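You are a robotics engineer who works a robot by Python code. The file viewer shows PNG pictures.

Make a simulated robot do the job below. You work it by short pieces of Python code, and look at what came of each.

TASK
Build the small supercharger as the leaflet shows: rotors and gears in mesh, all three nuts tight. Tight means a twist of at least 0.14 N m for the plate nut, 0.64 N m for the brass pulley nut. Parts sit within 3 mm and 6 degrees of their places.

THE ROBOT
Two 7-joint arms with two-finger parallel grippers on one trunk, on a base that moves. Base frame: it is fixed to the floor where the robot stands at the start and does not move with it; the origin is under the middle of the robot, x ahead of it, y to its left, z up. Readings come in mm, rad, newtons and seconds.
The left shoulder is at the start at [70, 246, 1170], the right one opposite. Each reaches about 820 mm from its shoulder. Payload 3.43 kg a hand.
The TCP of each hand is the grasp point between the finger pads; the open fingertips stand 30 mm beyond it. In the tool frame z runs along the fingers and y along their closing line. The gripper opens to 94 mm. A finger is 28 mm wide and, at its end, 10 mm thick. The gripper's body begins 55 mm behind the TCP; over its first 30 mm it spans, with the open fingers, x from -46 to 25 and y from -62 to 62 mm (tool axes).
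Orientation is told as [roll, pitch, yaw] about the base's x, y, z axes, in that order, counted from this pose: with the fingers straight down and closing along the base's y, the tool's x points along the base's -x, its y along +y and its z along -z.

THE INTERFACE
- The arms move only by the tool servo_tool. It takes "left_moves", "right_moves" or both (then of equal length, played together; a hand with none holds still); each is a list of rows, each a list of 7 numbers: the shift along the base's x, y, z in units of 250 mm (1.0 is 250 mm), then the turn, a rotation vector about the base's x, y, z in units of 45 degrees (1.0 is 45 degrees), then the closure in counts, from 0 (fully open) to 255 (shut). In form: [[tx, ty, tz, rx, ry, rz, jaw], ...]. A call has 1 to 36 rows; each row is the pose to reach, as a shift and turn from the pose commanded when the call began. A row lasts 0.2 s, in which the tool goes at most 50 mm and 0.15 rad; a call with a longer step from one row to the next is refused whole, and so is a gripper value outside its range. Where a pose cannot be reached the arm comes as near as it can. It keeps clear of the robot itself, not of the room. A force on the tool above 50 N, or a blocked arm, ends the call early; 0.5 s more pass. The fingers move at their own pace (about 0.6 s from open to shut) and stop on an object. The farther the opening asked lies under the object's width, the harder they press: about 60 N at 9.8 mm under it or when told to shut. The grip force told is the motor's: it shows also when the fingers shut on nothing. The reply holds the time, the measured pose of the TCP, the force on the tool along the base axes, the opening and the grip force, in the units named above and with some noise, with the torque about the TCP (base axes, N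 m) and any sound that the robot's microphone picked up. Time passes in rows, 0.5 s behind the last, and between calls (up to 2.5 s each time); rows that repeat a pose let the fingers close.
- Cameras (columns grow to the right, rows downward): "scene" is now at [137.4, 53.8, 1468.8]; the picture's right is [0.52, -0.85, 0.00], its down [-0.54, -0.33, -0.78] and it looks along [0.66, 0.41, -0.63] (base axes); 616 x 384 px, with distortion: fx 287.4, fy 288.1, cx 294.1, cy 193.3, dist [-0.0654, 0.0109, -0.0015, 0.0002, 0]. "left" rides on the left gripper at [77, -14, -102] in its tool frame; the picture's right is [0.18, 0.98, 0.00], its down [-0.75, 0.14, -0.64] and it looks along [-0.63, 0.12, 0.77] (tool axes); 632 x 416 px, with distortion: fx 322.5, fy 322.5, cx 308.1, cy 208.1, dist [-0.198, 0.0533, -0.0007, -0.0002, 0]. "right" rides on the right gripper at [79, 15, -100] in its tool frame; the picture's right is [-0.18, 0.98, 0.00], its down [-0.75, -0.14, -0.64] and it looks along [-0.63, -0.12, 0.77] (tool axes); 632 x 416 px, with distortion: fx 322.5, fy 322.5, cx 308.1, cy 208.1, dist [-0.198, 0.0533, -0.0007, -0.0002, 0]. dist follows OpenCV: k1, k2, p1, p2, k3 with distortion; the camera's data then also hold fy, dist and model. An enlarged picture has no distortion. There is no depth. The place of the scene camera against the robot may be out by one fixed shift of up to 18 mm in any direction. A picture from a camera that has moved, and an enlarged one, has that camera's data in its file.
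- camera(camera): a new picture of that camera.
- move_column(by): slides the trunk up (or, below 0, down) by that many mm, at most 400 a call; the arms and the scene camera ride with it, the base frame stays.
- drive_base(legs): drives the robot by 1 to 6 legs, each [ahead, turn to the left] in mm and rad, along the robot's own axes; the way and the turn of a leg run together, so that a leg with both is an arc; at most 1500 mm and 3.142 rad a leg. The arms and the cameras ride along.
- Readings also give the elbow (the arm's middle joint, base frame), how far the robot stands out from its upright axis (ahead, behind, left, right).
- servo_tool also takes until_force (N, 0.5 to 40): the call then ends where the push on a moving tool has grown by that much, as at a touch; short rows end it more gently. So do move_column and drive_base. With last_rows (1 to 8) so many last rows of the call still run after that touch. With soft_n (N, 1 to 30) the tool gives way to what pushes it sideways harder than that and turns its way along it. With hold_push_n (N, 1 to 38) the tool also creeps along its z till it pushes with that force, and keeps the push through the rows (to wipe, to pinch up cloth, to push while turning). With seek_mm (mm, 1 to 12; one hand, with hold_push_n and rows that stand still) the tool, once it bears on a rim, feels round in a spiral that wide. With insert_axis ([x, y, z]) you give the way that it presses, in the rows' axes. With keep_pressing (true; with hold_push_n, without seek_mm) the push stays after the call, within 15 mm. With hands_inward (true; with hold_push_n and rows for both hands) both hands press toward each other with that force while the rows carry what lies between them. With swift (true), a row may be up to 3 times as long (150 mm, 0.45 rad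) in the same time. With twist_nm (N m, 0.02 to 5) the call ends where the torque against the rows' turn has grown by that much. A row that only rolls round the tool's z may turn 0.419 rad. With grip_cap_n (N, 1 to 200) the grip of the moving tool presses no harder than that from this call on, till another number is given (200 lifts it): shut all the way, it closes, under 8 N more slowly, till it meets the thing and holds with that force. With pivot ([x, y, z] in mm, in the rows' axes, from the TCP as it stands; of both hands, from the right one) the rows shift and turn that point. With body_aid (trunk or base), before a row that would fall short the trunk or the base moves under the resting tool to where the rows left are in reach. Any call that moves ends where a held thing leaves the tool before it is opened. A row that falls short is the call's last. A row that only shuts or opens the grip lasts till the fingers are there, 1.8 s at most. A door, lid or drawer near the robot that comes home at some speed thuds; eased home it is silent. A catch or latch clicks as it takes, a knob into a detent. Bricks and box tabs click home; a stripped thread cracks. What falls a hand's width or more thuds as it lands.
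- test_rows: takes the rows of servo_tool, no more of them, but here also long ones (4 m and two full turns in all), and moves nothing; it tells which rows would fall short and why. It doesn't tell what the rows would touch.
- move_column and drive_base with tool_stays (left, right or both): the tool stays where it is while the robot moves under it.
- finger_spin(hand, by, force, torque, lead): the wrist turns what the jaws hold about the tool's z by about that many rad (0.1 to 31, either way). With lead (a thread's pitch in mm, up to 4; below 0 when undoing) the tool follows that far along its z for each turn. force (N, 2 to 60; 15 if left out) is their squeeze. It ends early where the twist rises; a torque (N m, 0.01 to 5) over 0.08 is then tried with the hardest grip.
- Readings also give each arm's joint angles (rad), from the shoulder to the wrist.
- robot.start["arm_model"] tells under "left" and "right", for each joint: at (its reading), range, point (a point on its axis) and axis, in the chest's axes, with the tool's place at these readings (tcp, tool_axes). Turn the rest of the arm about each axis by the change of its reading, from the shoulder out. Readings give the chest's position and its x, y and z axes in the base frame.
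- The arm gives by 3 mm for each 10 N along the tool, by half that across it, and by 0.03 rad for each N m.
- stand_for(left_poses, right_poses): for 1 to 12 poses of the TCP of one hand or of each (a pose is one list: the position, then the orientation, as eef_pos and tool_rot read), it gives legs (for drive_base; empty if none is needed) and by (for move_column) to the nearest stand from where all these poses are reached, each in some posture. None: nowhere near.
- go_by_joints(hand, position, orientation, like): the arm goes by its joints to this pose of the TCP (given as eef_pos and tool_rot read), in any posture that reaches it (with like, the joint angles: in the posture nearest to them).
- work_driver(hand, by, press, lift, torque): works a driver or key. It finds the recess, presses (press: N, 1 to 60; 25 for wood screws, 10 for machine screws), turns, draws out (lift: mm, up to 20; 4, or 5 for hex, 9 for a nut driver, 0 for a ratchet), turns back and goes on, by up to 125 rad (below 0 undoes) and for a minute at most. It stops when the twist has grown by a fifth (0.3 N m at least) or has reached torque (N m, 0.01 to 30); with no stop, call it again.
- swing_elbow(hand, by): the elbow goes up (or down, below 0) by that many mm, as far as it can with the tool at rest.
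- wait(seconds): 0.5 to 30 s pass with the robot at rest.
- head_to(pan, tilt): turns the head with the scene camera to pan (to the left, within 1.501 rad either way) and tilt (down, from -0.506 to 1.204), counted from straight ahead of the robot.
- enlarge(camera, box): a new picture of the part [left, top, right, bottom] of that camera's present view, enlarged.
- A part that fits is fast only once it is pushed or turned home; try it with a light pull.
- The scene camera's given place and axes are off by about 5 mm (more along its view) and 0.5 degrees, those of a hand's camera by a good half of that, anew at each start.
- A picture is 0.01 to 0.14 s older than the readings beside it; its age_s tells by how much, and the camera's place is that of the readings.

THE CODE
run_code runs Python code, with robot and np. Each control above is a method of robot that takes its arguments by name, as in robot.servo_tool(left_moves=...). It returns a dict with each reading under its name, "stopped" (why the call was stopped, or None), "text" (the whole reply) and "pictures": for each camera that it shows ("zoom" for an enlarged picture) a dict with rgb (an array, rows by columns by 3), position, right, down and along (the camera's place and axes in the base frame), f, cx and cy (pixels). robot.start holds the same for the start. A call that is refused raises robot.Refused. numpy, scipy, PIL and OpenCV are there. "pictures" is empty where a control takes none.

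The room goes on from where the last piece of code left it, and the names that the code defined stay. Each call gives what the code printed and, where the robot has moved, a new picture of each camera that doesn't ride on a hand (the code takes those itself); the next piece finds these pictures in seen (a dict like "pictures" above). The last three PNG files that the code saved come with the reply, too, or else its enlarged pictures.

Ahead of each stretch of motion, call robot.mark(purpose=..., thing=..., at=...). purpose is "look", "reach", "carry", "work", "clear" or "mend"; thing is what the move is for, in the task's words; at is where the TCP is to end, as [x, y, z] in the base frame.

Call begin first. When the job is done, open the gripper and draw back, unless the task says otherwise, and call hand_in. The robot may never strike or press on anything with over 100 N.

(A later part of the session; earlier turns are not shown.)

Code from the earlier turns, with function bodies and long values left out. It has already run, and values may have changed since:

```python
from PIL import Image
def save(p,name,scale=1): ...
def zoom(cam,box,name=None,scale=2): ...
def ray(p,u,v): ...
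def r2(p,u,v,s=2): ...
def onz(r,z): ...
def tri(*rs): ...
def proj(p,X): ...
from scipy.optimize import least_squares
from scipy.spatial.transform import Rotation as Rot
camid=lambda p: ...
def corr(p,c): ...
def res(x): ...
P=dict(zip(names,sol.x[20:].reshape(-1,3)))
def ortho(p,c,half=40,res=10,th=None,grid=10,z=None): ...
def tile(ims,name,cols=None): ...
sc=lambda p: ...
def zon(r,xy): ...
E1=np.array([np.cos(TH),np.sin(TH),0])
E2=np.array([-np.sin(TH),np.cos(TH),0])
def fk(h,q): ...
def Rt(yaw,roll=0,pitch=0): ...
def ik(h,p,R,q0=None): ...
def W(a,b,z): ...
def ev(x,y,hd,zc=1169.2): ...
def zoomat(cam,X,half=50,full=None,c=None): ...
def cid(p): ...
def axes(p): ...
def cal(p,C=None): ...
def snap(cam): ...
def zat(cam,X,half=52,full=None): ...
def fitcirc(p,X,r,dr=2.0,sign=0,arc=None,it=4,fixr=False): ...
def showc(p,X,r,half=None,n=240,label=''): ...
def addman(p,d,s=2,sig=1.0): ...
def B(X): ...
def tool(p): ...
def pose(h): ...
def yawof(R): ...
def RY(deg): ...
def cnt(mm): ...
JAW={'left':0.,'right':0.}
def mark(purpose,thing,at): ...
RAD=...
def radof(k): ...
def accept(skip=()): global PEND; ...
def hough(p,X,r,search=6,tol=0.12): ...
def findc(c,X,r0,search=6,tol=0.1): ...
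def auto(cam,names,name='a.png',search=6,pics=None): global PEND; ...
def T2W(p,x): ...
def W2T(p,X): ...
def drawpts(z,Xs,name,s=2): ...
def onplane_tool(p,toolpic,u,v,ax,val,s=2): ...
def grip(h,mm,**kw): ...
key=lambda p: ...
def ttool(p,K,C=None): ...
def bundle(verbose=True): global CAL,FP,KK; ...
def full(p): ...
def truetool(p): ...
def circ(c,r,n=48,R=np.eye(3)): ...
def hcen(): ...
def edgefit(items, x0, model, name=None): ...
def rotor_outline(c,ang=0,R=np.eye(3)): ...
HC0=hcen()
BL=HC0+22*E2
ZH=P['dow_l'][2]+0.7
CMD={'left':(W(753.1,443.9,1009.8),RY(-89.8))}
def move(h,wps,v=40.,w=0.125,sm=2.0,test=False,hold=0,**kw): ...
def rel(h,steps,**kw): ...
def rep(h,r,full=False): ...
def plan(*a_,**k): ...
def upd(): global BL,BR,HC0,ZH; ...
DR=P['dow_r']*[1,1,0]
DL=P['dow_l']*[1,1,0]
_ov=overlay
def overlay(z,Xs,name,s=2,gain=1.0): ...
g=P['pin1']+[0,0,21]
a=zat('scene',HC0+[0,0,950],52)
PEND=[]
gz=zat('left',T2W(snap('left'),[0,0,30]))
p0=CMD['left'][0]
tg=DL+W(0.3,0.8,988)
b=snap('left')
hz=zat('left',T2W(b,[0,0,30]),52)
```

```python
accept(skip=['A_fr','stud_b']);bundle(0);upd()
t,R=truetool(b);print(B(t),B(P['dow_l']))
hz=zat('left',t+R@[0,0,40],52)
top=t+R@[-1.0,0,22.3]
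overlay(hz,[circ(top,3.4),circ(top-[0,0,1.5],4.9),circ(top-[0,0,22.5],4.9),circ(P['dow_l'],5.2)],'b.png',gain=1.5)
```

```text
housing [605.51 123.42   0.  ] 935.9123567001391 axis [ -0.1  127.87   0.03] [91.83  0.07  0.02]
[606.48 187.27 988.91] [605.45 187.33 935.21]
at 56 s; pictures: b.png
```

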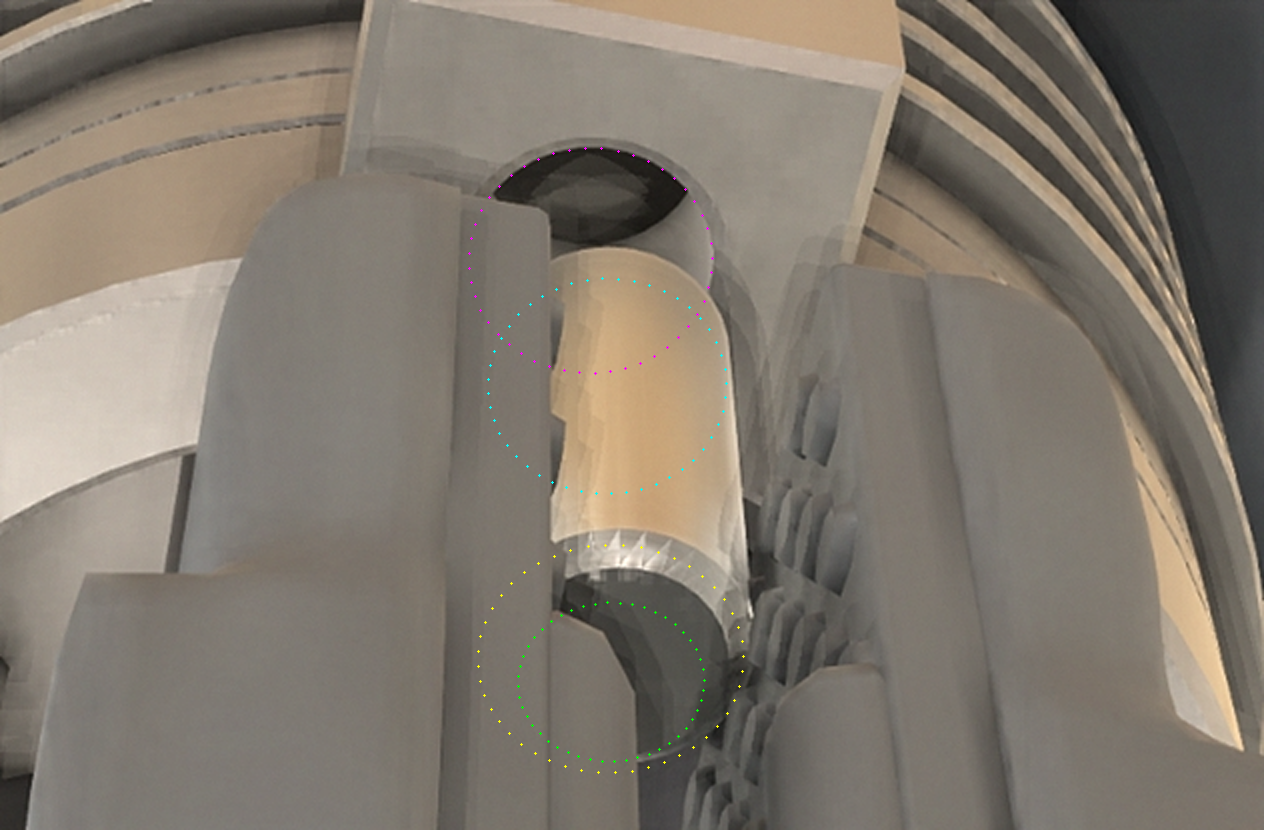

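```python
r=rel('left',[((-0.9,0.4,-3),None,None,3),((-0.9,0.4,-22),None,None,4)],until_force=6,sm=1)
b=snap('left');hz=zat('left',P['dow_l']+[0,0,8],52);save(hz,'a.png',2)
```

```text
left t 57.3 tcp [606.26 187.38 967.91] yaw -90.08 tilt [-0.01 -0.23] F [ 1.23 -2.96  2.5 ] T [-0.15 -0.03 -0.01] open 8.4 grip 25.2
    left joints allow a turn about the tool's z of: [5.061, -0.873]
   cmd [605.1  188.45 966.  ] yaw -90.00
at 57 s; pictures: scene, a.png
```

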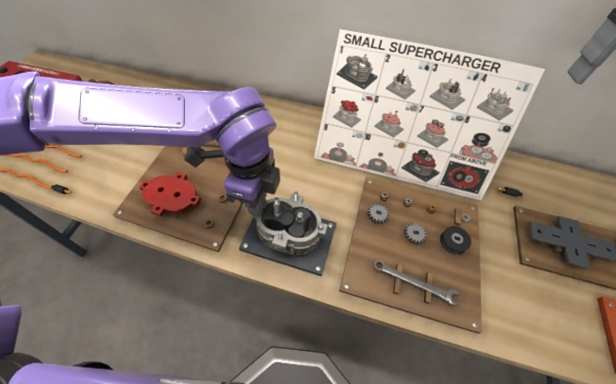

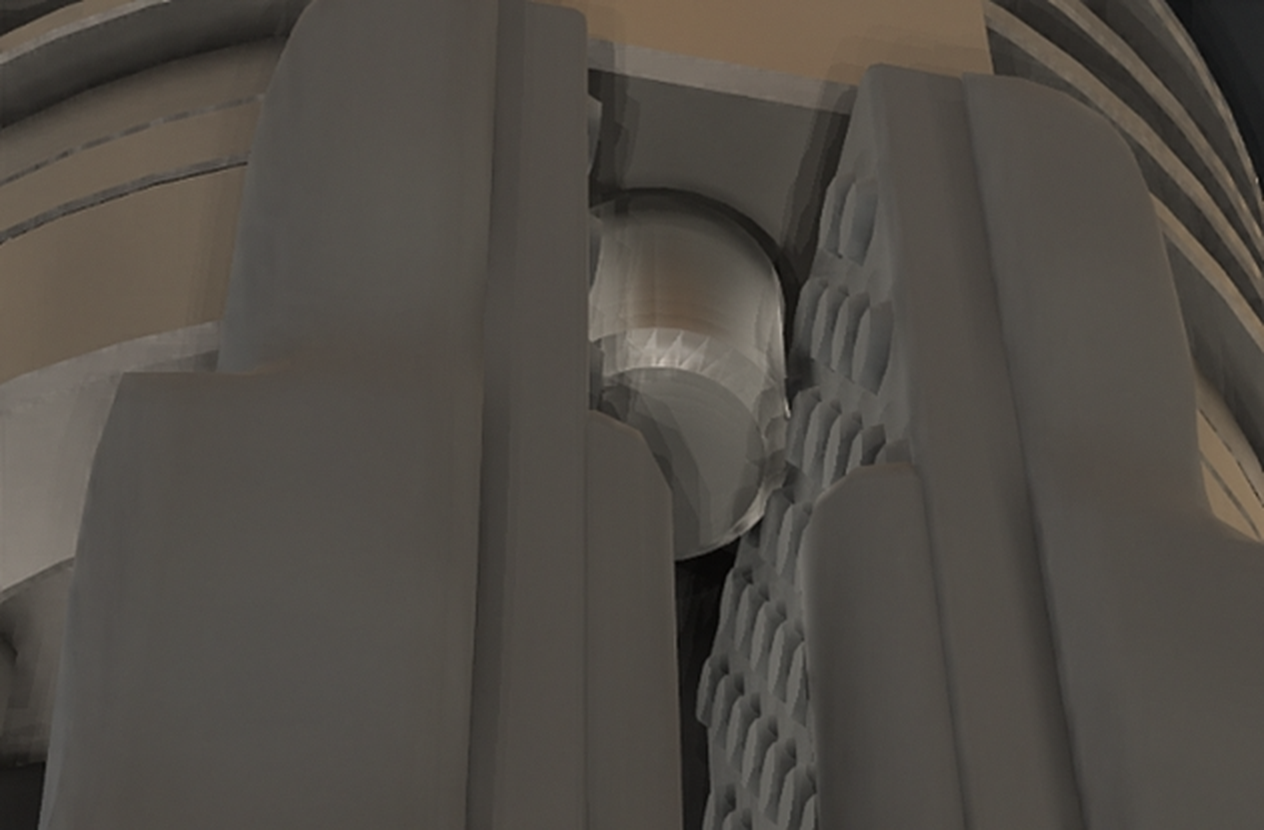

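```python
PC=np.mean([P[k] for k in P if k.startswith('pl_')],0);d1=B(P['pl_l']-P['pl_r']);d2=B(P['pl_b']-P['pl_f'])
print(B(PC),d1,d2)
p0=CMD['left'][0]
mark('clear','second dowel pin',p0+[0,0,25])
r=move('left',[(p0+[0,0,1],None,cnt(22)),(p0+[0,0,8],None,None,6)],sm=1)
g=PC-29.5*E2;g[2]=PC[2]+0.7-10+29.5
mark('reach','red plate',g)
r=move('left',[(p0+[0,0,25]+8*E2,None,None,20),(p0+[0,0,20]+110*E2,None,0),(g+[0,0,45],RY(-90),0),(g+[0,0,20],None,None,15)])
b=snap('left');save(b,'b.png',2)
a=zat('scene',HC0+[0,0,950],52);overlay(a,[circ(DR+[0,0,946],3.4),circ(DL+[0,0,946],3.4)],'c.png',gain=1.2)
auto('left',['pl_cl','pl_cr','pl_f','pl_b','pl_r','A_fr','A_br'],search=3)
```

```text
[610.29 413.44 886.05] [ -0.01 128.17  -0.01] [92.14  0.09  0.  ]
left t 58.6 tcp [604.29 188.78 974.91] yaw -89.99 tilt [ 0.02 -0.15] F [0.63 0.03 1.1 ] T [-0.01 -0.01 -0.01] open 22.0 grip 0.0
    left joints allow a turn about the tool's z of: [5.061, -0.873]
   cmd [605.1  188.45 974.  ] yaw -90.00
left t 60.9 tcp [609.19 382.76 926.11] yaw -90.23 tilt [ 0.04 -0.15] F [-0.61 -0.66 -0.3 ] T [-0.05  0.01 -0.01] open 93.7 grip 0.0
    left joints allow a turn about the tool's z of: [4.712, -1.396]
   cmd [610.29 383.94 926.25] yaw -90.00
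pl_cl d [-0.96  0.35] r 6.59 s 0.68
pl_cr d [ 0.   -0.73] r 7.28 s 0.69
pl_f d [ 0.3  -0.73] r 4.69 s 0.59
pl_b d [-0.13 -0.88] r 4.69 s 0.68
pl_r d [-0.06 -0.57] r 5.29 s 0.78
A_fr d [ 0.26 -0.15] r 4.94 s 0.83
A_br d [-2.59 -0.84] r 5.28 s 0.14
at 61 s; pictures: scene, b.png, c.png, a.png
```

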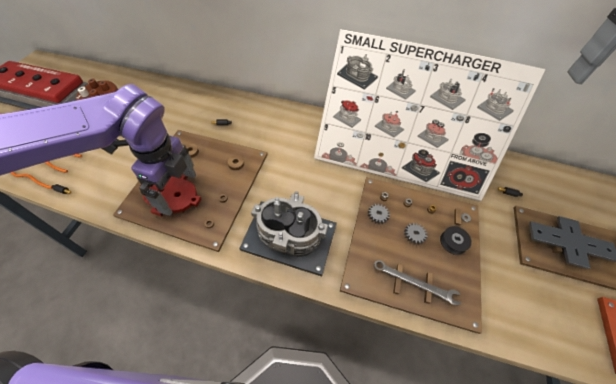

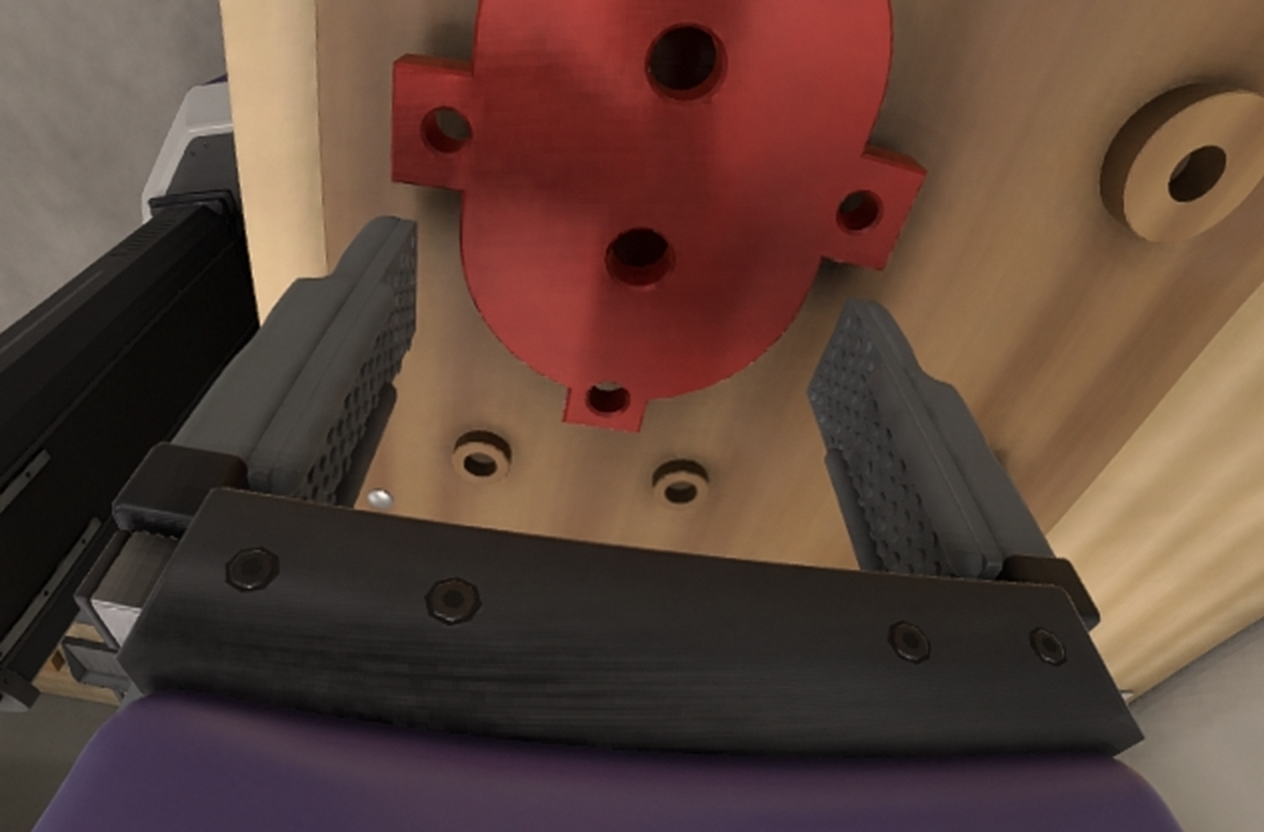

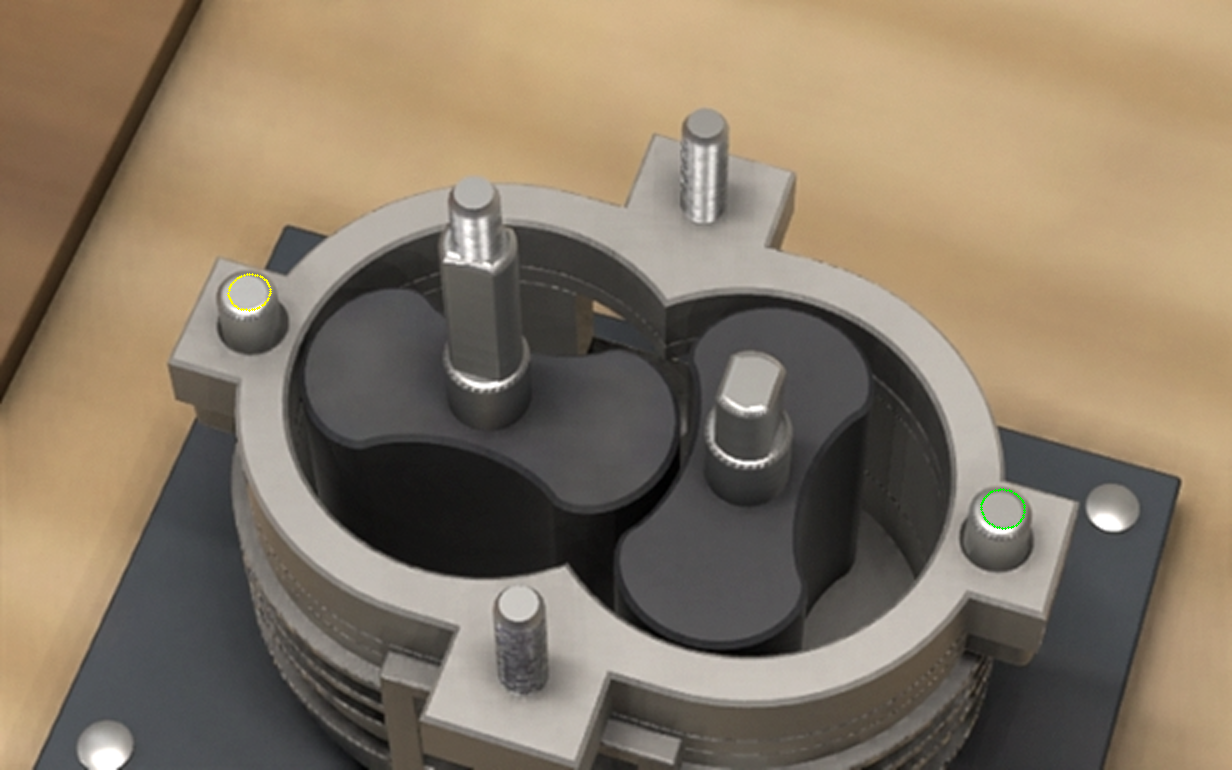

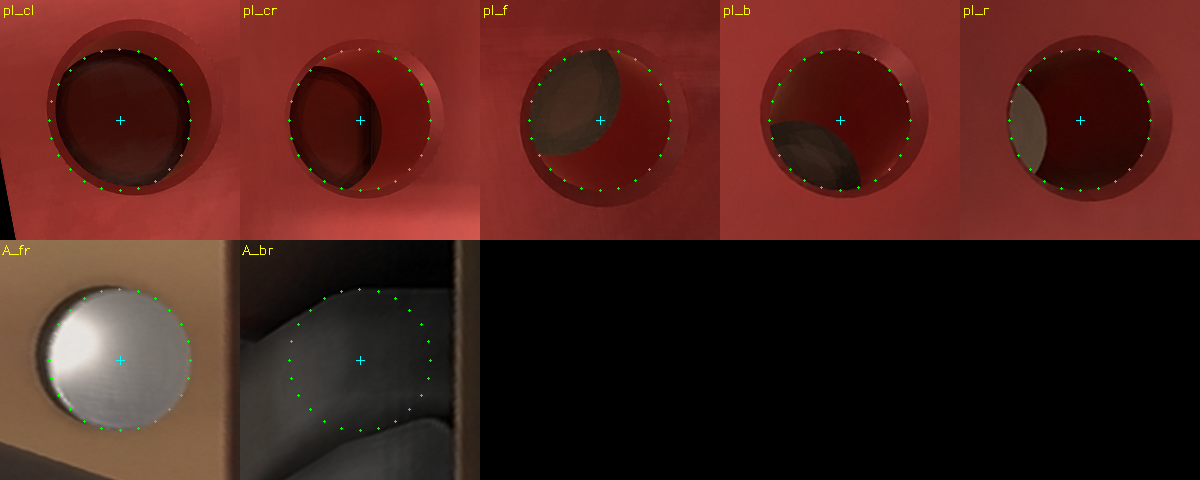

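```python
accept(skip=['pl_cl','A_br']);bundle(0);upd()
t,R=truetool(b);PC=np.mean([P[k] for k in P if k.startswith('pl_')],0);print(B(t),yawof(R),'plate in tool',(PC-t)@R)
r=rel('left',[((0.8,0.5,-20),0.1,None,8)],sm=1.5)
r=grip('left',0)
b=snap('left');save(b,'b.png',2)
auto('left',['pl_cl','pl_cr','pl_f','pl_b','pl_r'],search=3)
```

```text
housing [605.53 123.36   0.  ] 935.9018879182919 axis [ -0.1  127.85   0.03] [91.82  0.07  0.02]
[609.14 383.62 926.64] -90.18740168371258 plate in tool [29.8   1.07 40.53]
left t 62.2 tcp [610.49 384.66 907.12] yaw -90.10 tilt [-0.08 -0.11] F [ 0.47  0.18 -1.1 ] T [0.   0.01 0.05] open 93.7 grip 0.1
    left joints allow a turn about the tool's z of: [4.712, -1.396]
   cmd [611.09 384.44 906.25] yaw -89.90
left t 63.1 tcp [610.5  384.51 907.03] yaw -90.09 tilt [-0.12 -0.12] F [-0.37 -0.2   1.3 ] T [ 0.17 -0.05  0.04] open 83.4 grip 60.2
    left joints allow a turn about the tool's z of: [4.712, -1.396]
pl_cl d [0.15 0.54] r 7.33 s 0.69
pl_cr d [0.18 0.4 ] r 7.32 s 0.67
pl_f d [-0.    0.35] r 4.72 s 0.61
pl_b d [0.28 0.61] r 4.71 s 0.71
pl_r d [0.26 0.31] r 5.31 s 0.84
at 63 s; pictures: scene, b.png, a.png
```

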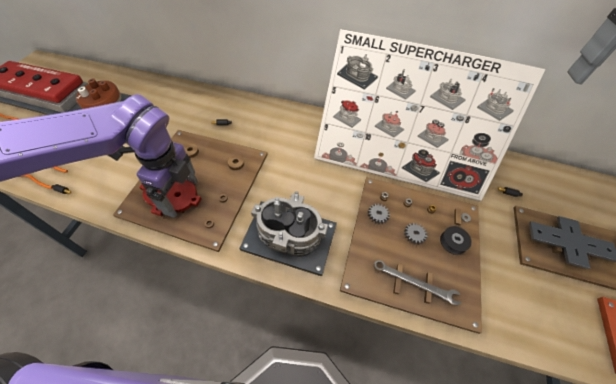

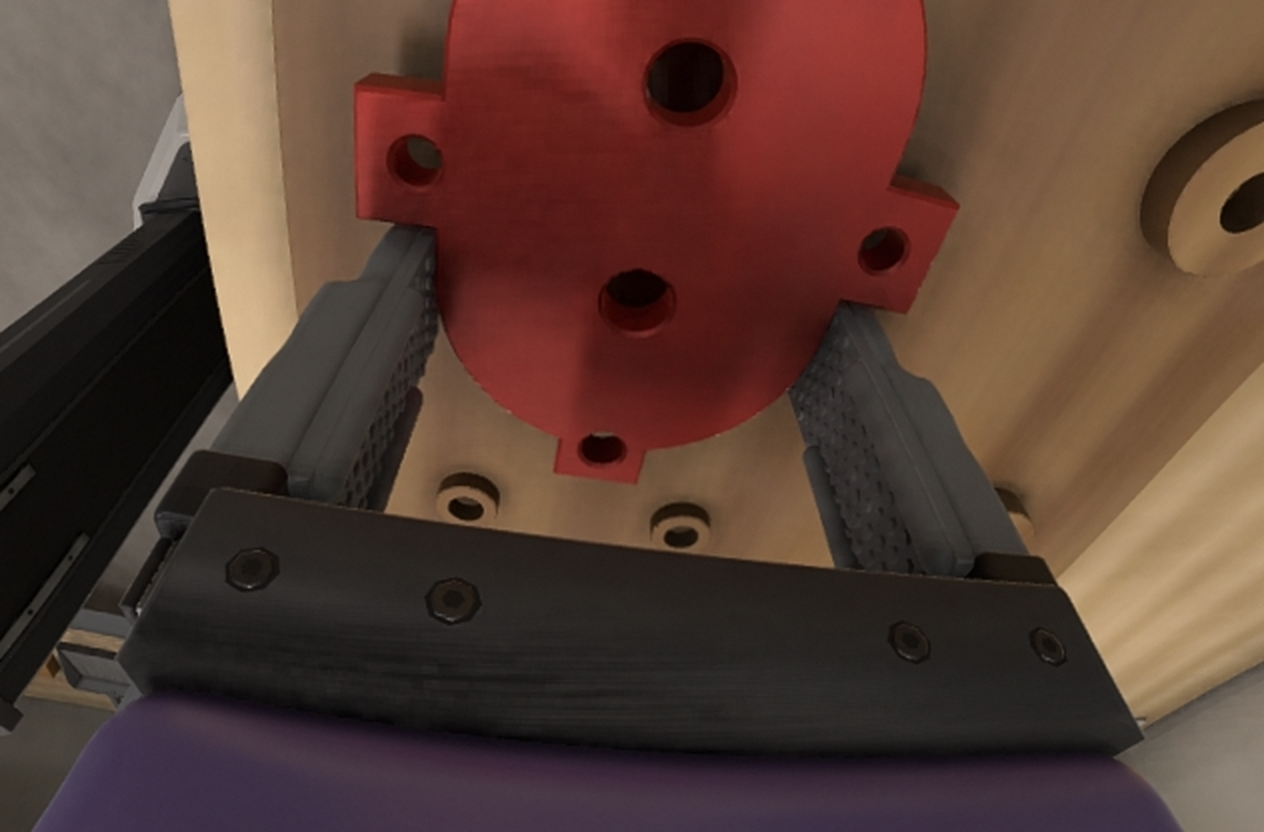

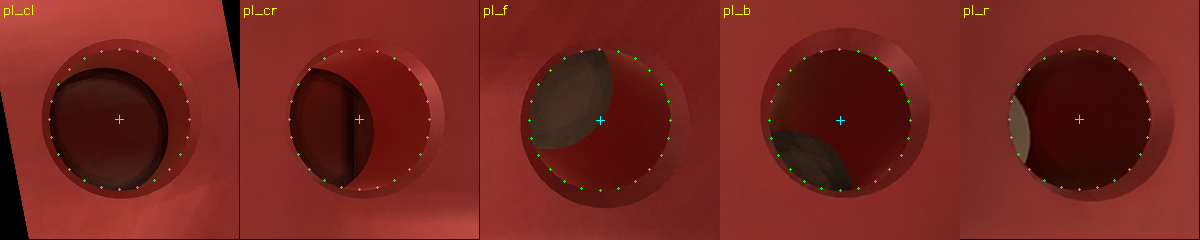

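```python
PLM={'pl_cl':[22,0,0],'pl_cr':[-22,0,0],'pl_f':[0,-46,0],'pl_b':[0,46,0],'pl_r':[-64,0,0]}
def platepose(x0,name='a.png',keys=None):
    fl=snap('left');t,R=tool(fl);ob=[];ims=[]
    for k in keys or PLM:
        Xt=x0[:3]+Rot.from_rotvec(x0[3:]).apply(PLM[k]);X=t+R@Xt
        z=zat('left',X,52,fl);c=cal(z);Xf,rr,s=findc(c,X,{'pl_cl':7.3,'pl_cr':7.3,'pl_r':5.3}.get(k,4.7),4,0.05)
        ob.append((c,PLM[k],proj(c,Xf)[0]));ims.append(showc(c,Xf,rr,half=max(8,rr*1.7),label=k))
    f=lambda x:np.concatenate([proj(c,t+R@(x[:3]+Rot.from_rotvec(x[3:]).apply(m)))[0]-uv for c,m,uv in ob])
    s=least_squares(f,x0,x_scale=[1,1,1,.01,.01,.01],loss='soft_l1');tile(ims,name)
    print('plate in tool',s.x[:3],np.degrees(s.x[3:]),'res',np.abs(s.fun).max());return s.x
xp=platepose(np.array([29.3,0,21,0,0,0]))
mark('carry','red plate',HC0-29.3*E2+[0,0,968.5])
p0=CMD['left'][0];tg=HC0-29.3*E2+W(0.5,0,1037)
r=move('left',[(p0+[0,0,12],None,None,5),(p0+[0,0,110]-15*E2,None,None,25),(p0+[0,0,145]-70*E2,None,None,30),(tg+[0,0,15],None,None,32),(tg,None,None,10)])
xp=platepose(xp)
b=snap('left');save(b,'b.png',2)
a=zat('scene',HC0+[0,0,985],65);save(a,'c.png',2)
```

```text
plate in tool [29.48 -0.12 20.46] [-0.07  0.2  -0.25] res 0.16866821915016317
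left t 67.3 tcp [ 605.22   92.62 1037.3 ] yaw -90.18 tilt [-0.08 -0.24] F [ 0.63 -0.7  -4.1 ] T [-0.05  0.    0.02] open 83.4 grip 60.2
    left joints allow a turn about the tool's z of: [5.236, -0.698]
   cmd [ 606.03   94.06 1037.  ] yaw -89.90
plate in tool [29.5  -0.11 20.48] [-0.04  0.19 -0.25] res 0.1333812611560461
at 67 s; pictures: scene, a.png, b.png, c.png
```

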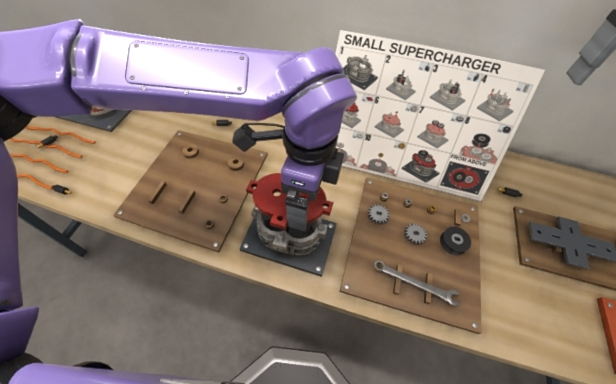

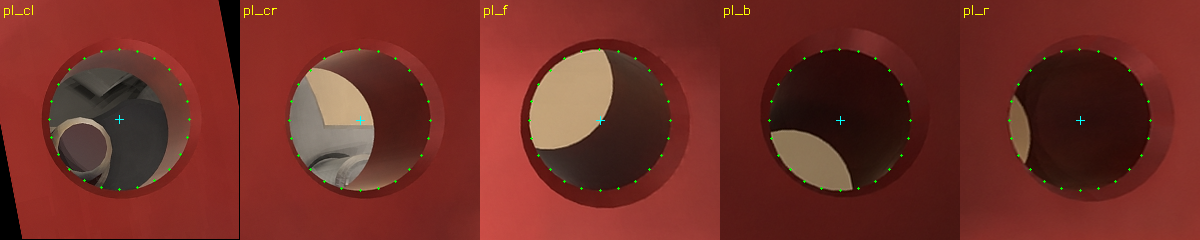

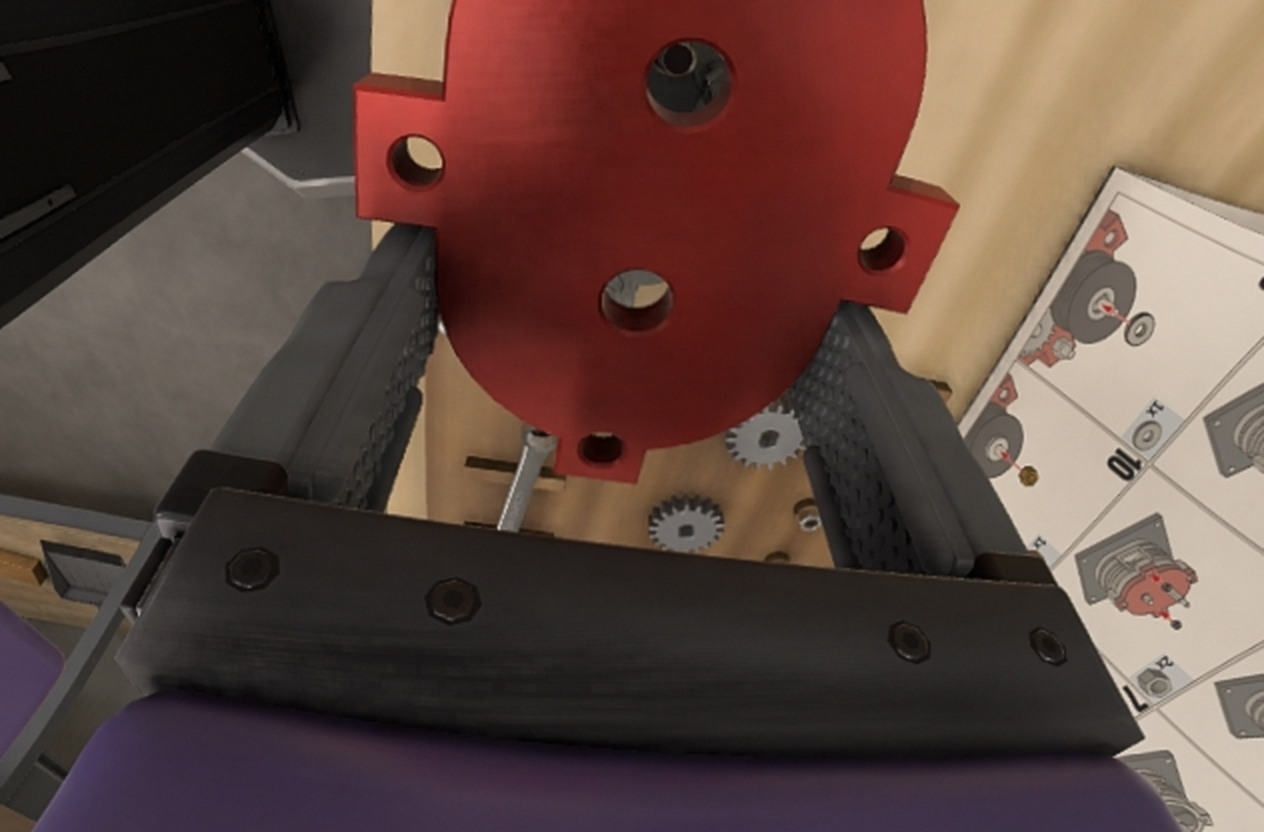

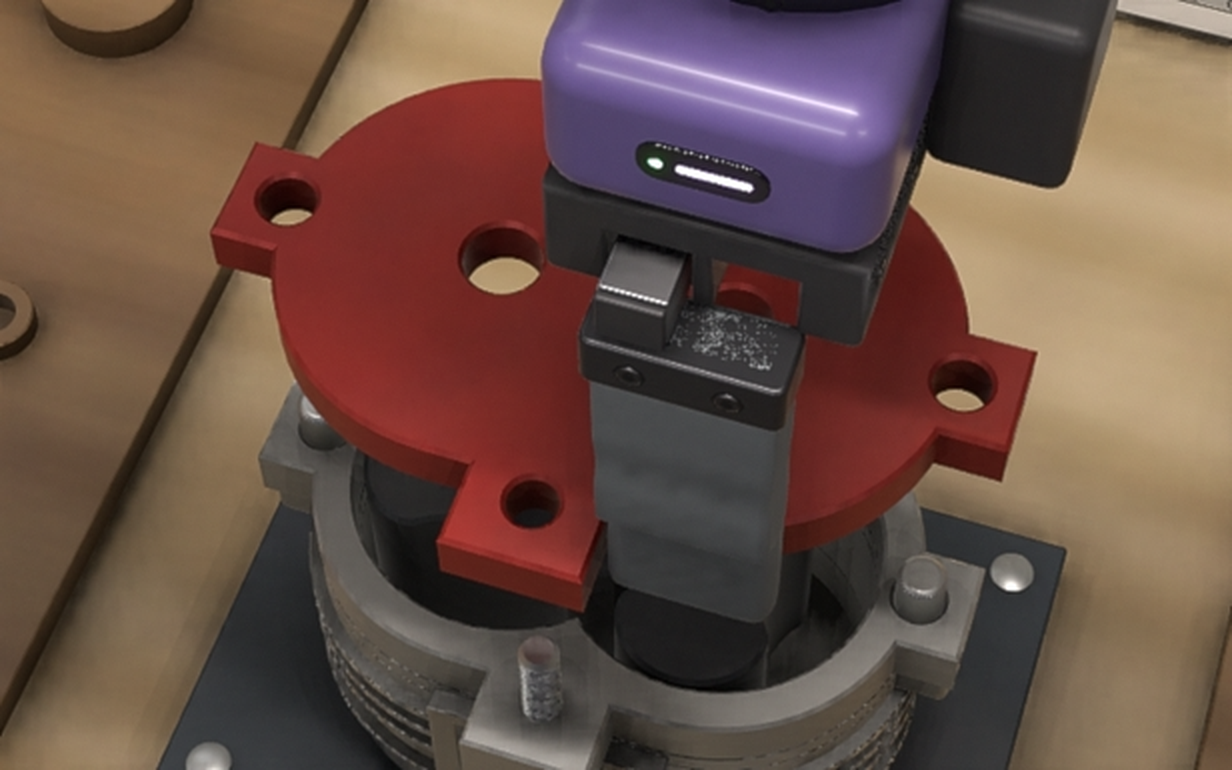

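```python
def meas(cam,X,r,search=3,tol=0.06,fl=None):
    z=zat(cam,X,52,fl);c=full(z);Xf,rr,s=findc(c,X,r,search,tol);return Xf,rr,s,c
def platechk(zp,name='a.png'):
    ims=[];fs=snap('scene')
    for k,m,r0 in[('l',(0,64),5.3),('r',(0,-64),5.3),('cl',(0,22),7.3),('f',(-46,0),4.7)]:
        X=HC0+W(m[0],m[1],zp);Xf,rr,s,c=meas('scene',X,r0,fl=fs);print(k,B(Xf-X)[:2],'r %.2f s %.2f'%(rr,s));ims.append(showc(c,Xf,rr,label=k))
    return ims
t,R=tool(b);ims=platechk(t[2]-20.5)
Xf,rr,s,c=meas('left',BL+[0,0,997.3],3.0);ims.append(showc(c,Xf,rr));tile(ims,'a.png')
Rp=R@Rot.from_rotvec(xp[3:]).as_matrix();print('shaft - hole',B(Xf-(t+R@xp[:3]+Rp@[22,0,0])),'plate yaw',yawof(Rp),np.degrees([Rp[:,2]@E1,Rp[:,2]@E2]))
```

```text
l [ 0.01 -0.67] r 5.36 s 0.64
r [ 0.67 -0.5 ] r 5.30 s 0.59
cl [ 0.21 -0.54] r 7.33 s 0.71
f [ 0.36 -0.64] r 4.67 s 0.73
shaft - hole [ -0.63   0.94 -19.38] plate yaw -89.93258795575855 [-0.05 -0.05]
at 67 s; pictures: a.png
```

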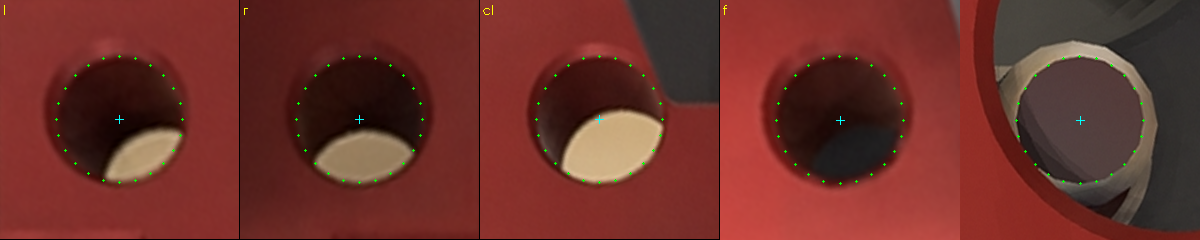

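```python
r=rel('left',[((-0.5,0.7,-10),-0.2,None,5),((-0.5,0.7,-74),-0.2,None,5)],until_force=8,sm=1)
b=snap('left');save(b,'b.png',2)
a=zat('scene',HC0+[0,0,950],60);save(a,'c.png',2)
```

```text
left t 71.3 tcp [605.89  94.13 968.03] yaw -90.05 tilt [-0.13  0.1 ] F [ 0.83 -2.53 -1.9 ] T [-0.09 -0.02 -0.02] open 83.4 grip 60.2
    left joints allow a turn about the tool's z of: [5.236, -0.698]
    stopped in row 16 (left hand): the force on the tool changed by as much as was asked; the commanded pose now lies on the row's line, as far along as the tool got
   cmd [605.53  94.76 968.04] yaw -90.10
at 71 s; pictures: scene, b.png, c.png
```

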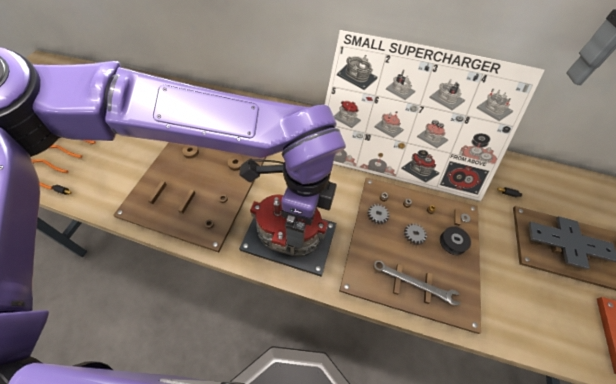

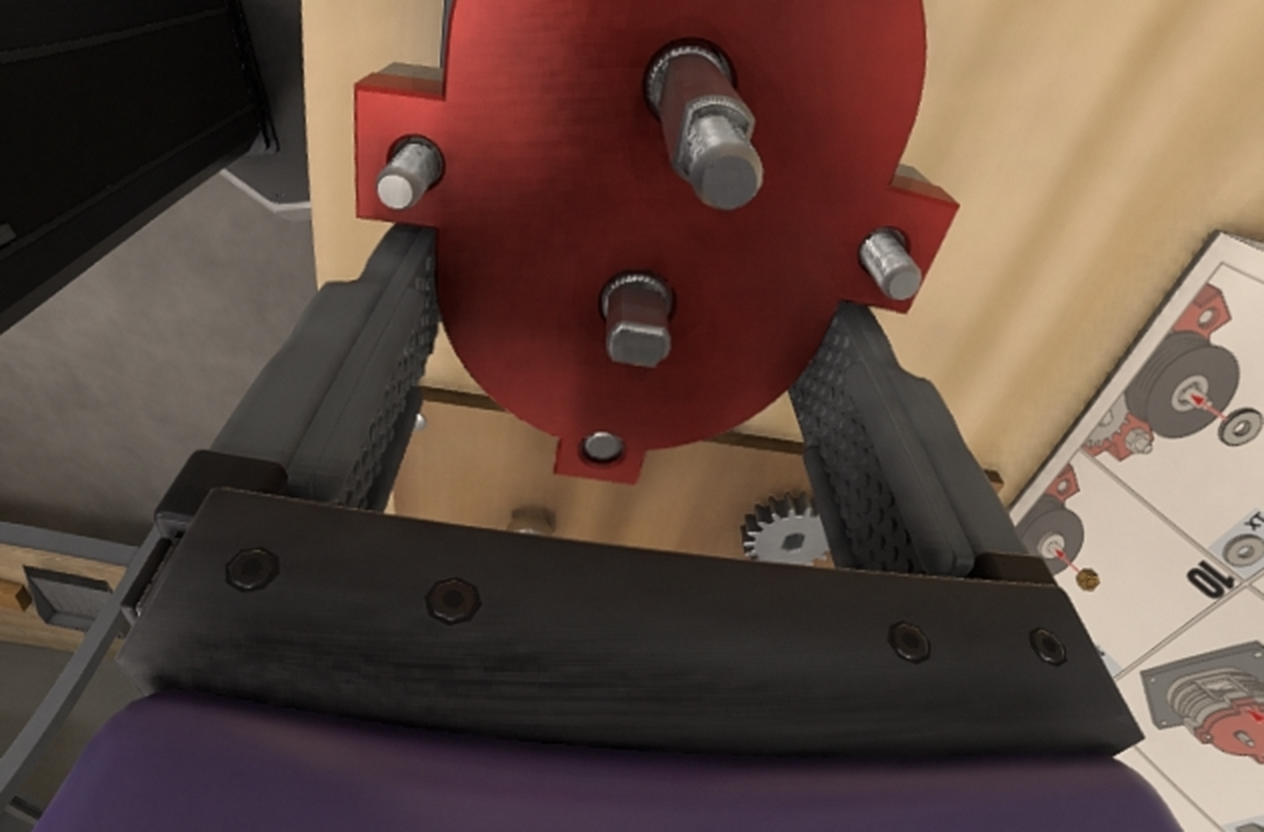

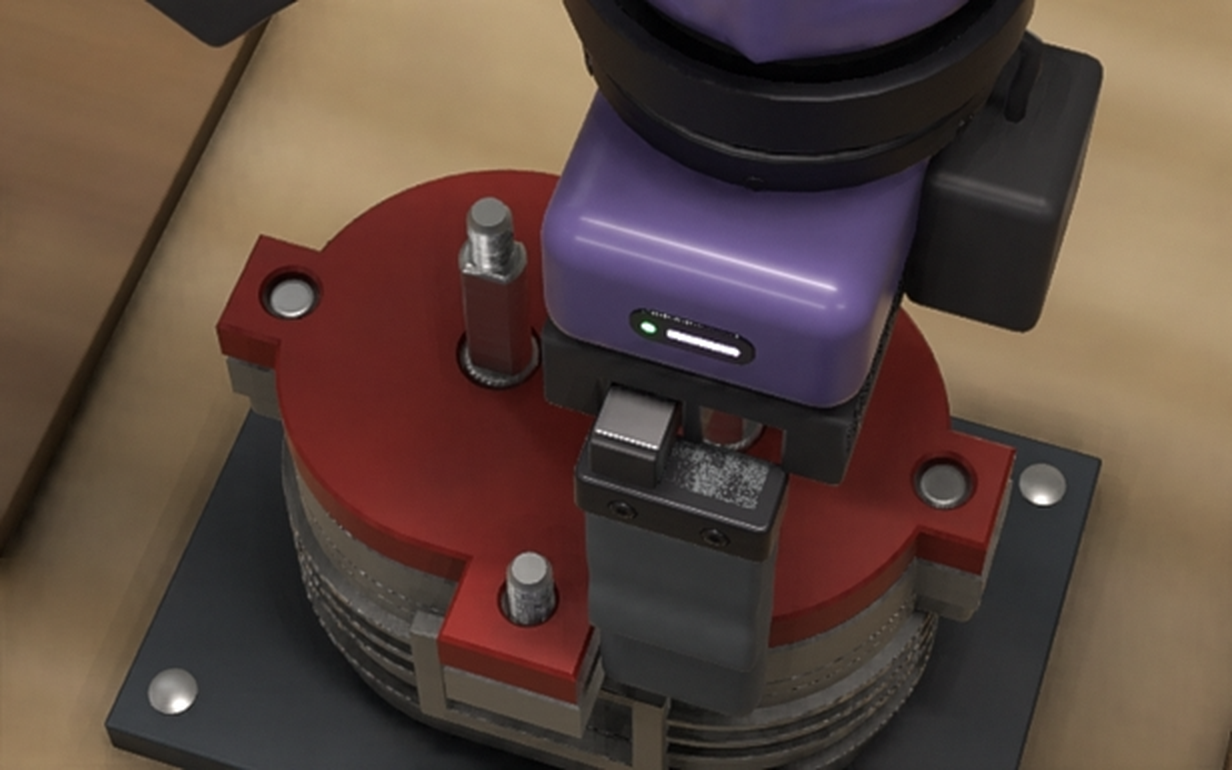

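```python
def move2(wl,wr,v=40.,w=0.125,sm=2.0,test=False,**kw):
    out={};rows={}
    for h,wps in(('left',wl),('right',wr)):
        p0,R0_=CMD[h] if h in CMD else pose(h)
        rows[h],p,R,j=plan(p0,R0_,JAW[h],wps,v,w,sm);out[h]=(p,R,j)
    n=max(map(len,rows.values()))
    for h in rows:rows[h]+=[rows[h][-1]]*(n-len(rows[h]))
    if test:print(n,robot.test_rows(left_moves=rows['left'],right_moves=rows['right'])['text']);return
    r=robot.servo_tool(left_moves=rows['left'],right_moves=rows['right'],**kw)
    for h in rows:
        q=rep(h,r);JAW[h]=out[h][2];CMD[h]=q if r['stopped'] else out[h][:2]
    return r
def RH(tilt,az=0):return Rot.from_euler('z',np.radians(az)).as_matrix()@Rot.from_rotvec(-np.radians(tilt)*E1).as_matrix()@RY(-90)
for k in['nut1','nut2','brass','gear2','pulley','washer','C_bl']:print(k,B(P[k]))
p0=CMD['left'][0]
mark('clear','red plate',W(605,335,1015))
r=move('left',[(p0,None,0),(p0+[0,0,10],None,None,8)],sm=1)
CMD['right']=pose('right')
wl=[(p0+[0,0,70],None,None,28),(W(605,200,1055),RH(12),None),(W(605,335,1015),RH(35),None)]
tg=P['nut1']+[0,0,65]
wr=[(W(740,-150,1120),RY(95),cnt(60)),(tg+W(-10,0,40),RY(175),cnt(30)),(tg,RY(180),None,25)]
move2(wl,wr,test=True)
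```

```text
nut1 [766.46 -56.35 874.47]
nut2 [ 766.25 -111.23  874.47]
brass [ 766.24 -166.25  874.47]
gear2 [ 691.92 -135.48  872.32]
pulley [ 697.82 -217.89  883.03]
washer [ 770.15 -245.74  864.59]
C_bl [803.69 -18.3  861.68]
left t 72.9 tcp [606.71  94.98 978.26] yaw -90.21 tilt [-0.24 -0.02] F [-0.09 -1.02  0.  ] T [ 0.03 -0.02  0.01] open 93.8 grip 0.1
    left joints allow a turn about the tool's z of: [5.236, -0.698]
   cmd [605.53  94.76 978.04] yaw -90.10
27 every row is in reach
at 73 s; pictures: scene
```

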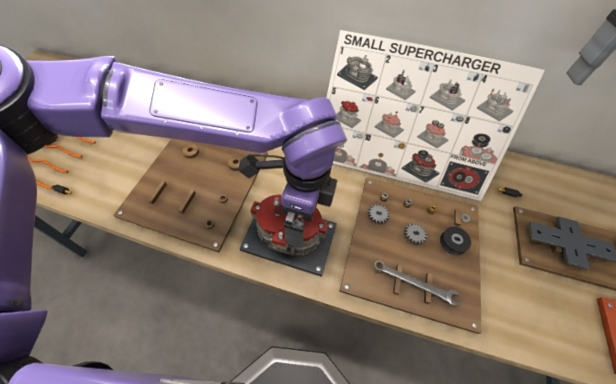

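```python
mark('reach','first plate nut',P['nut1']+[0,0,23])
r=move2(wl,wr);print(r['left_joint angles'],r['right_joint angles'])
b=snap('right');save(b,'b.png',2)
lb=snap('left');save(lb,'c.png',2)
auto('right',['nut1','nut2','C_bl','C_fl','B_br','B_fr','stud_b','stud_f','brass','C_fr'],search=7)
```

```text
left t 78.9 tcp [ 606.19  334.31 1017.3 ] yaw -90.16 tilt [  0.07 -32.79] F [-0.48 -0.59 -0.2 ] T [ 0.01 -0.    0.  ] open 93.8 grip 0.0
    left joints allow a turn about the tool's z of: [4.363, -1.571]
    right joints allow a turn about the tool's z of: [2.269, -3.665]
right t 78.9 tcp [766.54 -57.4  937.38] yaw -180.02 tilt [ 0.   -0.04] F [1.03 0.33 0.3 ] T [0.   0.   0.02] open 30.1 grip 0.1
    left joints allow a turn about the tool's z of: [4.363, -1.571]
    right joints allow a turn about the tool's z of: [2.269, -3.665]
[1.812, 1.29, 1.3, 1.871, 1.742, 1.573, 1.375] [1.916, 0.614, 1.007, 1.653, 1.431, 1.424, 0.709]
nut1 d [-1.88 -1.3 ] r 4.28 s 0.94
nut2 d [-1.78 -0.28] r 4.28 s 0.94
C_bl d [-1.69 -2.48] r 4.74 s 0.86
C_fl d [ 3.81 -4.55] r 4.64 s 0.06
B_br d [ 4.61 -0.35] r 5.23 s 0.26
B_fr d [-6.45  2.47] r 5.29 s 0.05
stud_b d [5.88 2.7 ] r 2.68 s 0.13
stud_f d [4.5  3.35] r 3.00 s 0.01
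brass d [-1.87  0.75] r 4.31 s 0.90
C_fr d [ 3.99 -5.6 ] r 4.73 s 0.15
at 79 s; pictures: scene, b.png, c.png, a.png
```

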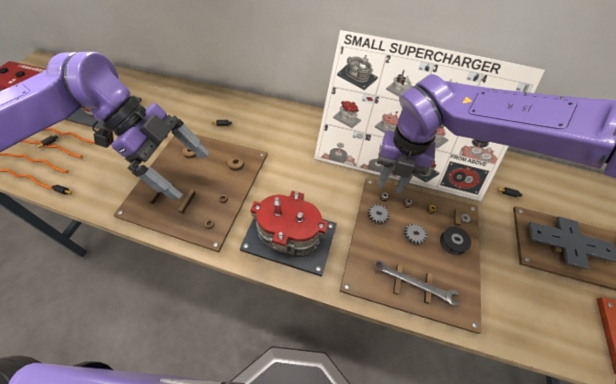

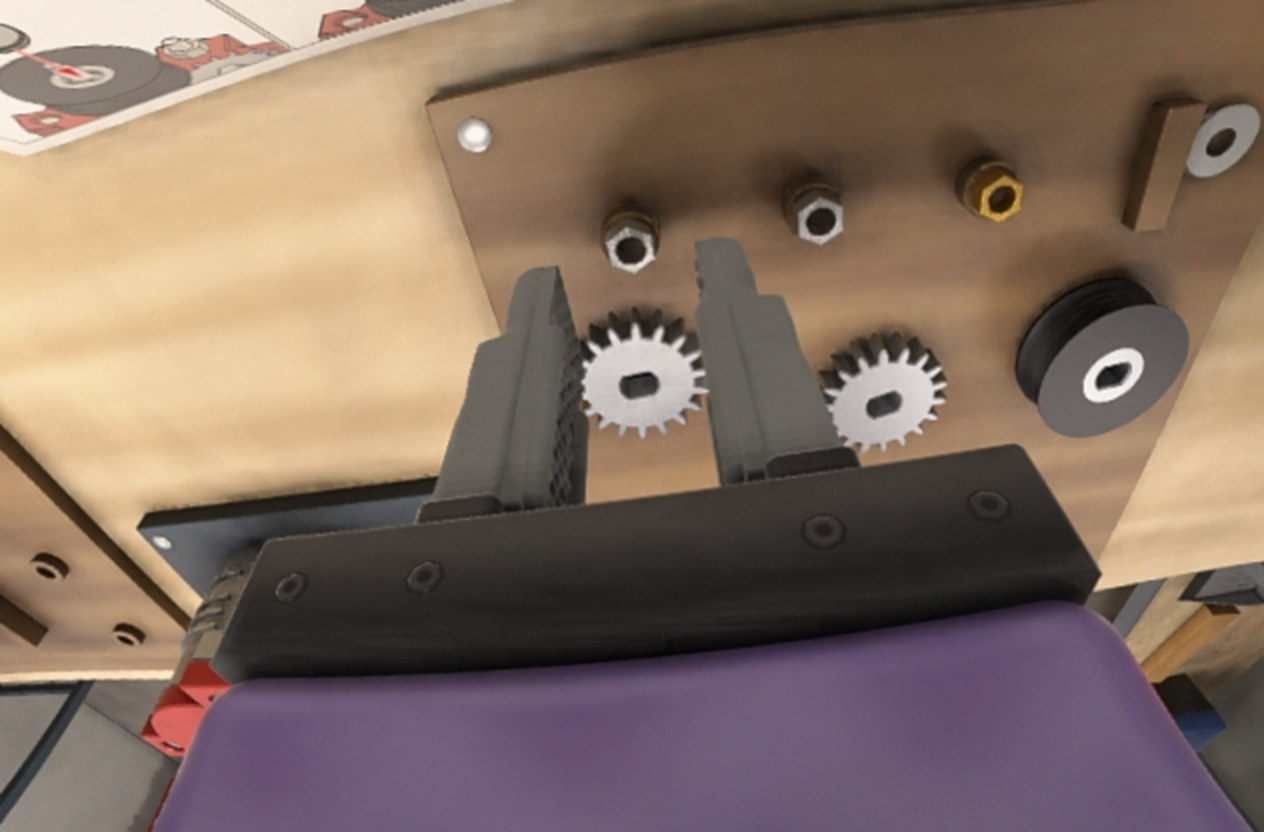

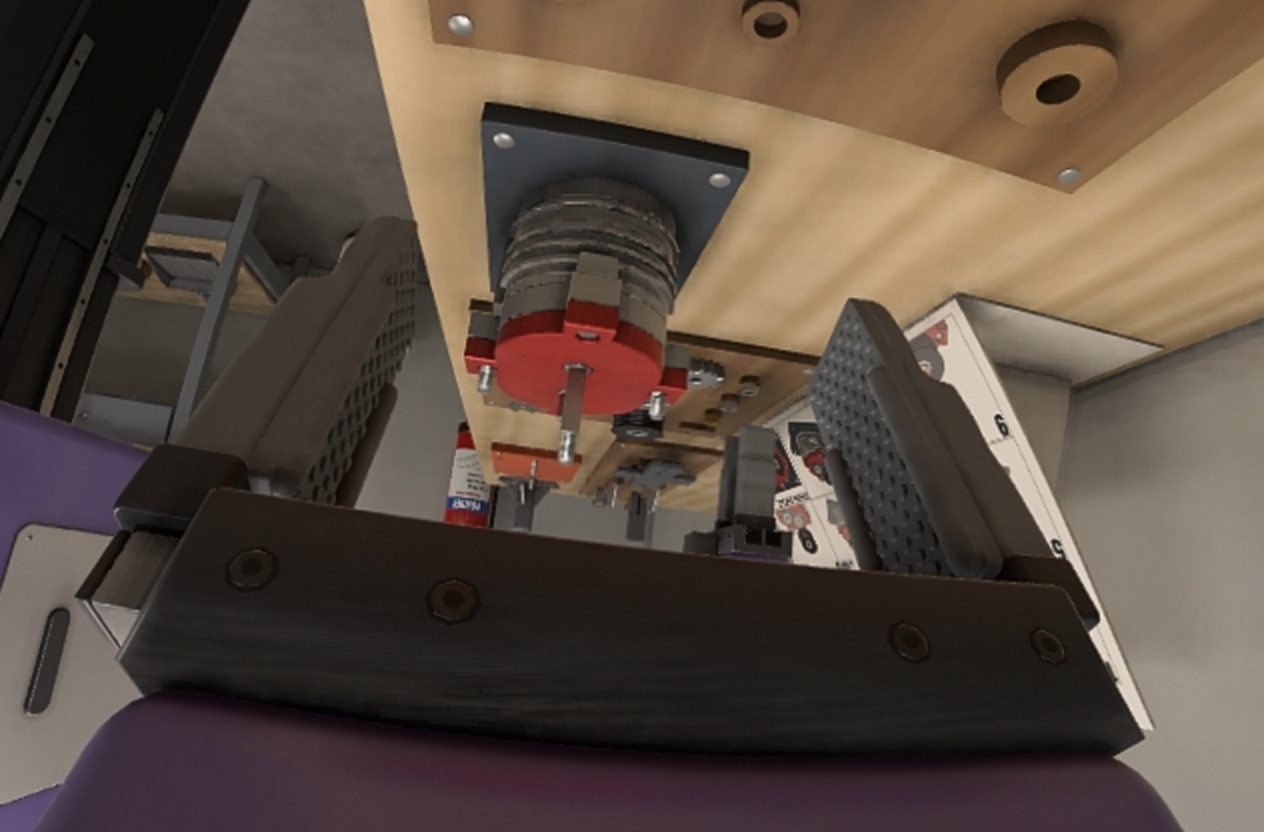

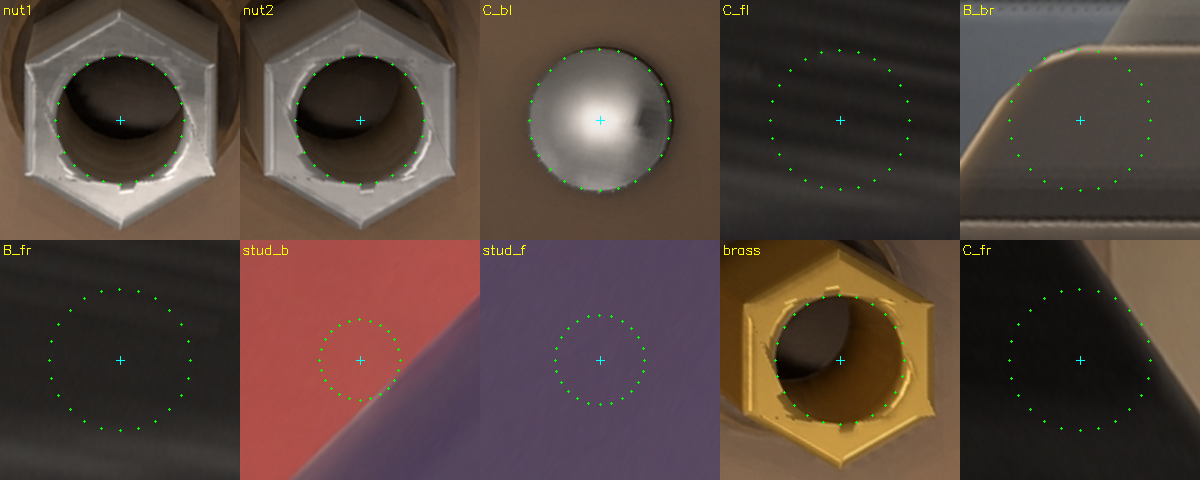

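```python
accept(skip=['C_fl','B_br','B_fr','stud_b','stud_f','C_fr']);RAD.update(nut=4.3,bra=4.3,was=10.3,pul=11.8)
auto('right',['B_bl','pulley','washer'],search=7,name='x.png');A1=list(PEND);i1=np.array(Image.open('x.png'))
auto('scene',['nut1','nut2','brass','pulley','washer'],search=3,name='x.png');A2=list(PEND);i2=np.array(Image.open('x.png'))
tile([i1,i2],'a.png',1)
rf=zoom('right',[250,105,390,197]);rf['cam']='right';save(rf,'b.png',2)
sf=zat('scene',T2W(b,[0,0,30]),52);save(sf,'c.png',2)
```

```text
B_bl d [ 1.9  -6.84] r 5.01 s 0.45
pulley d [0.63 2.51] r 11.46 s 0.98
washer d [-0.37  3.7 ] r 10.23 s 0.73
nut1 d [-0.15 -0.06] r 4.27 s 0.93
nut2 d [ 0.19 -0.23] r 4.19 s 0.95
brass d [ 0.11 -0.31] r 4.19 s 0.88
pulley d [-0.14  0.1 ] r 11.82 s 0.93
washer d [-0.13  0.87] r 10.95 s 0.67
at 79 s; pictures: a.png, b.png, c.png
```

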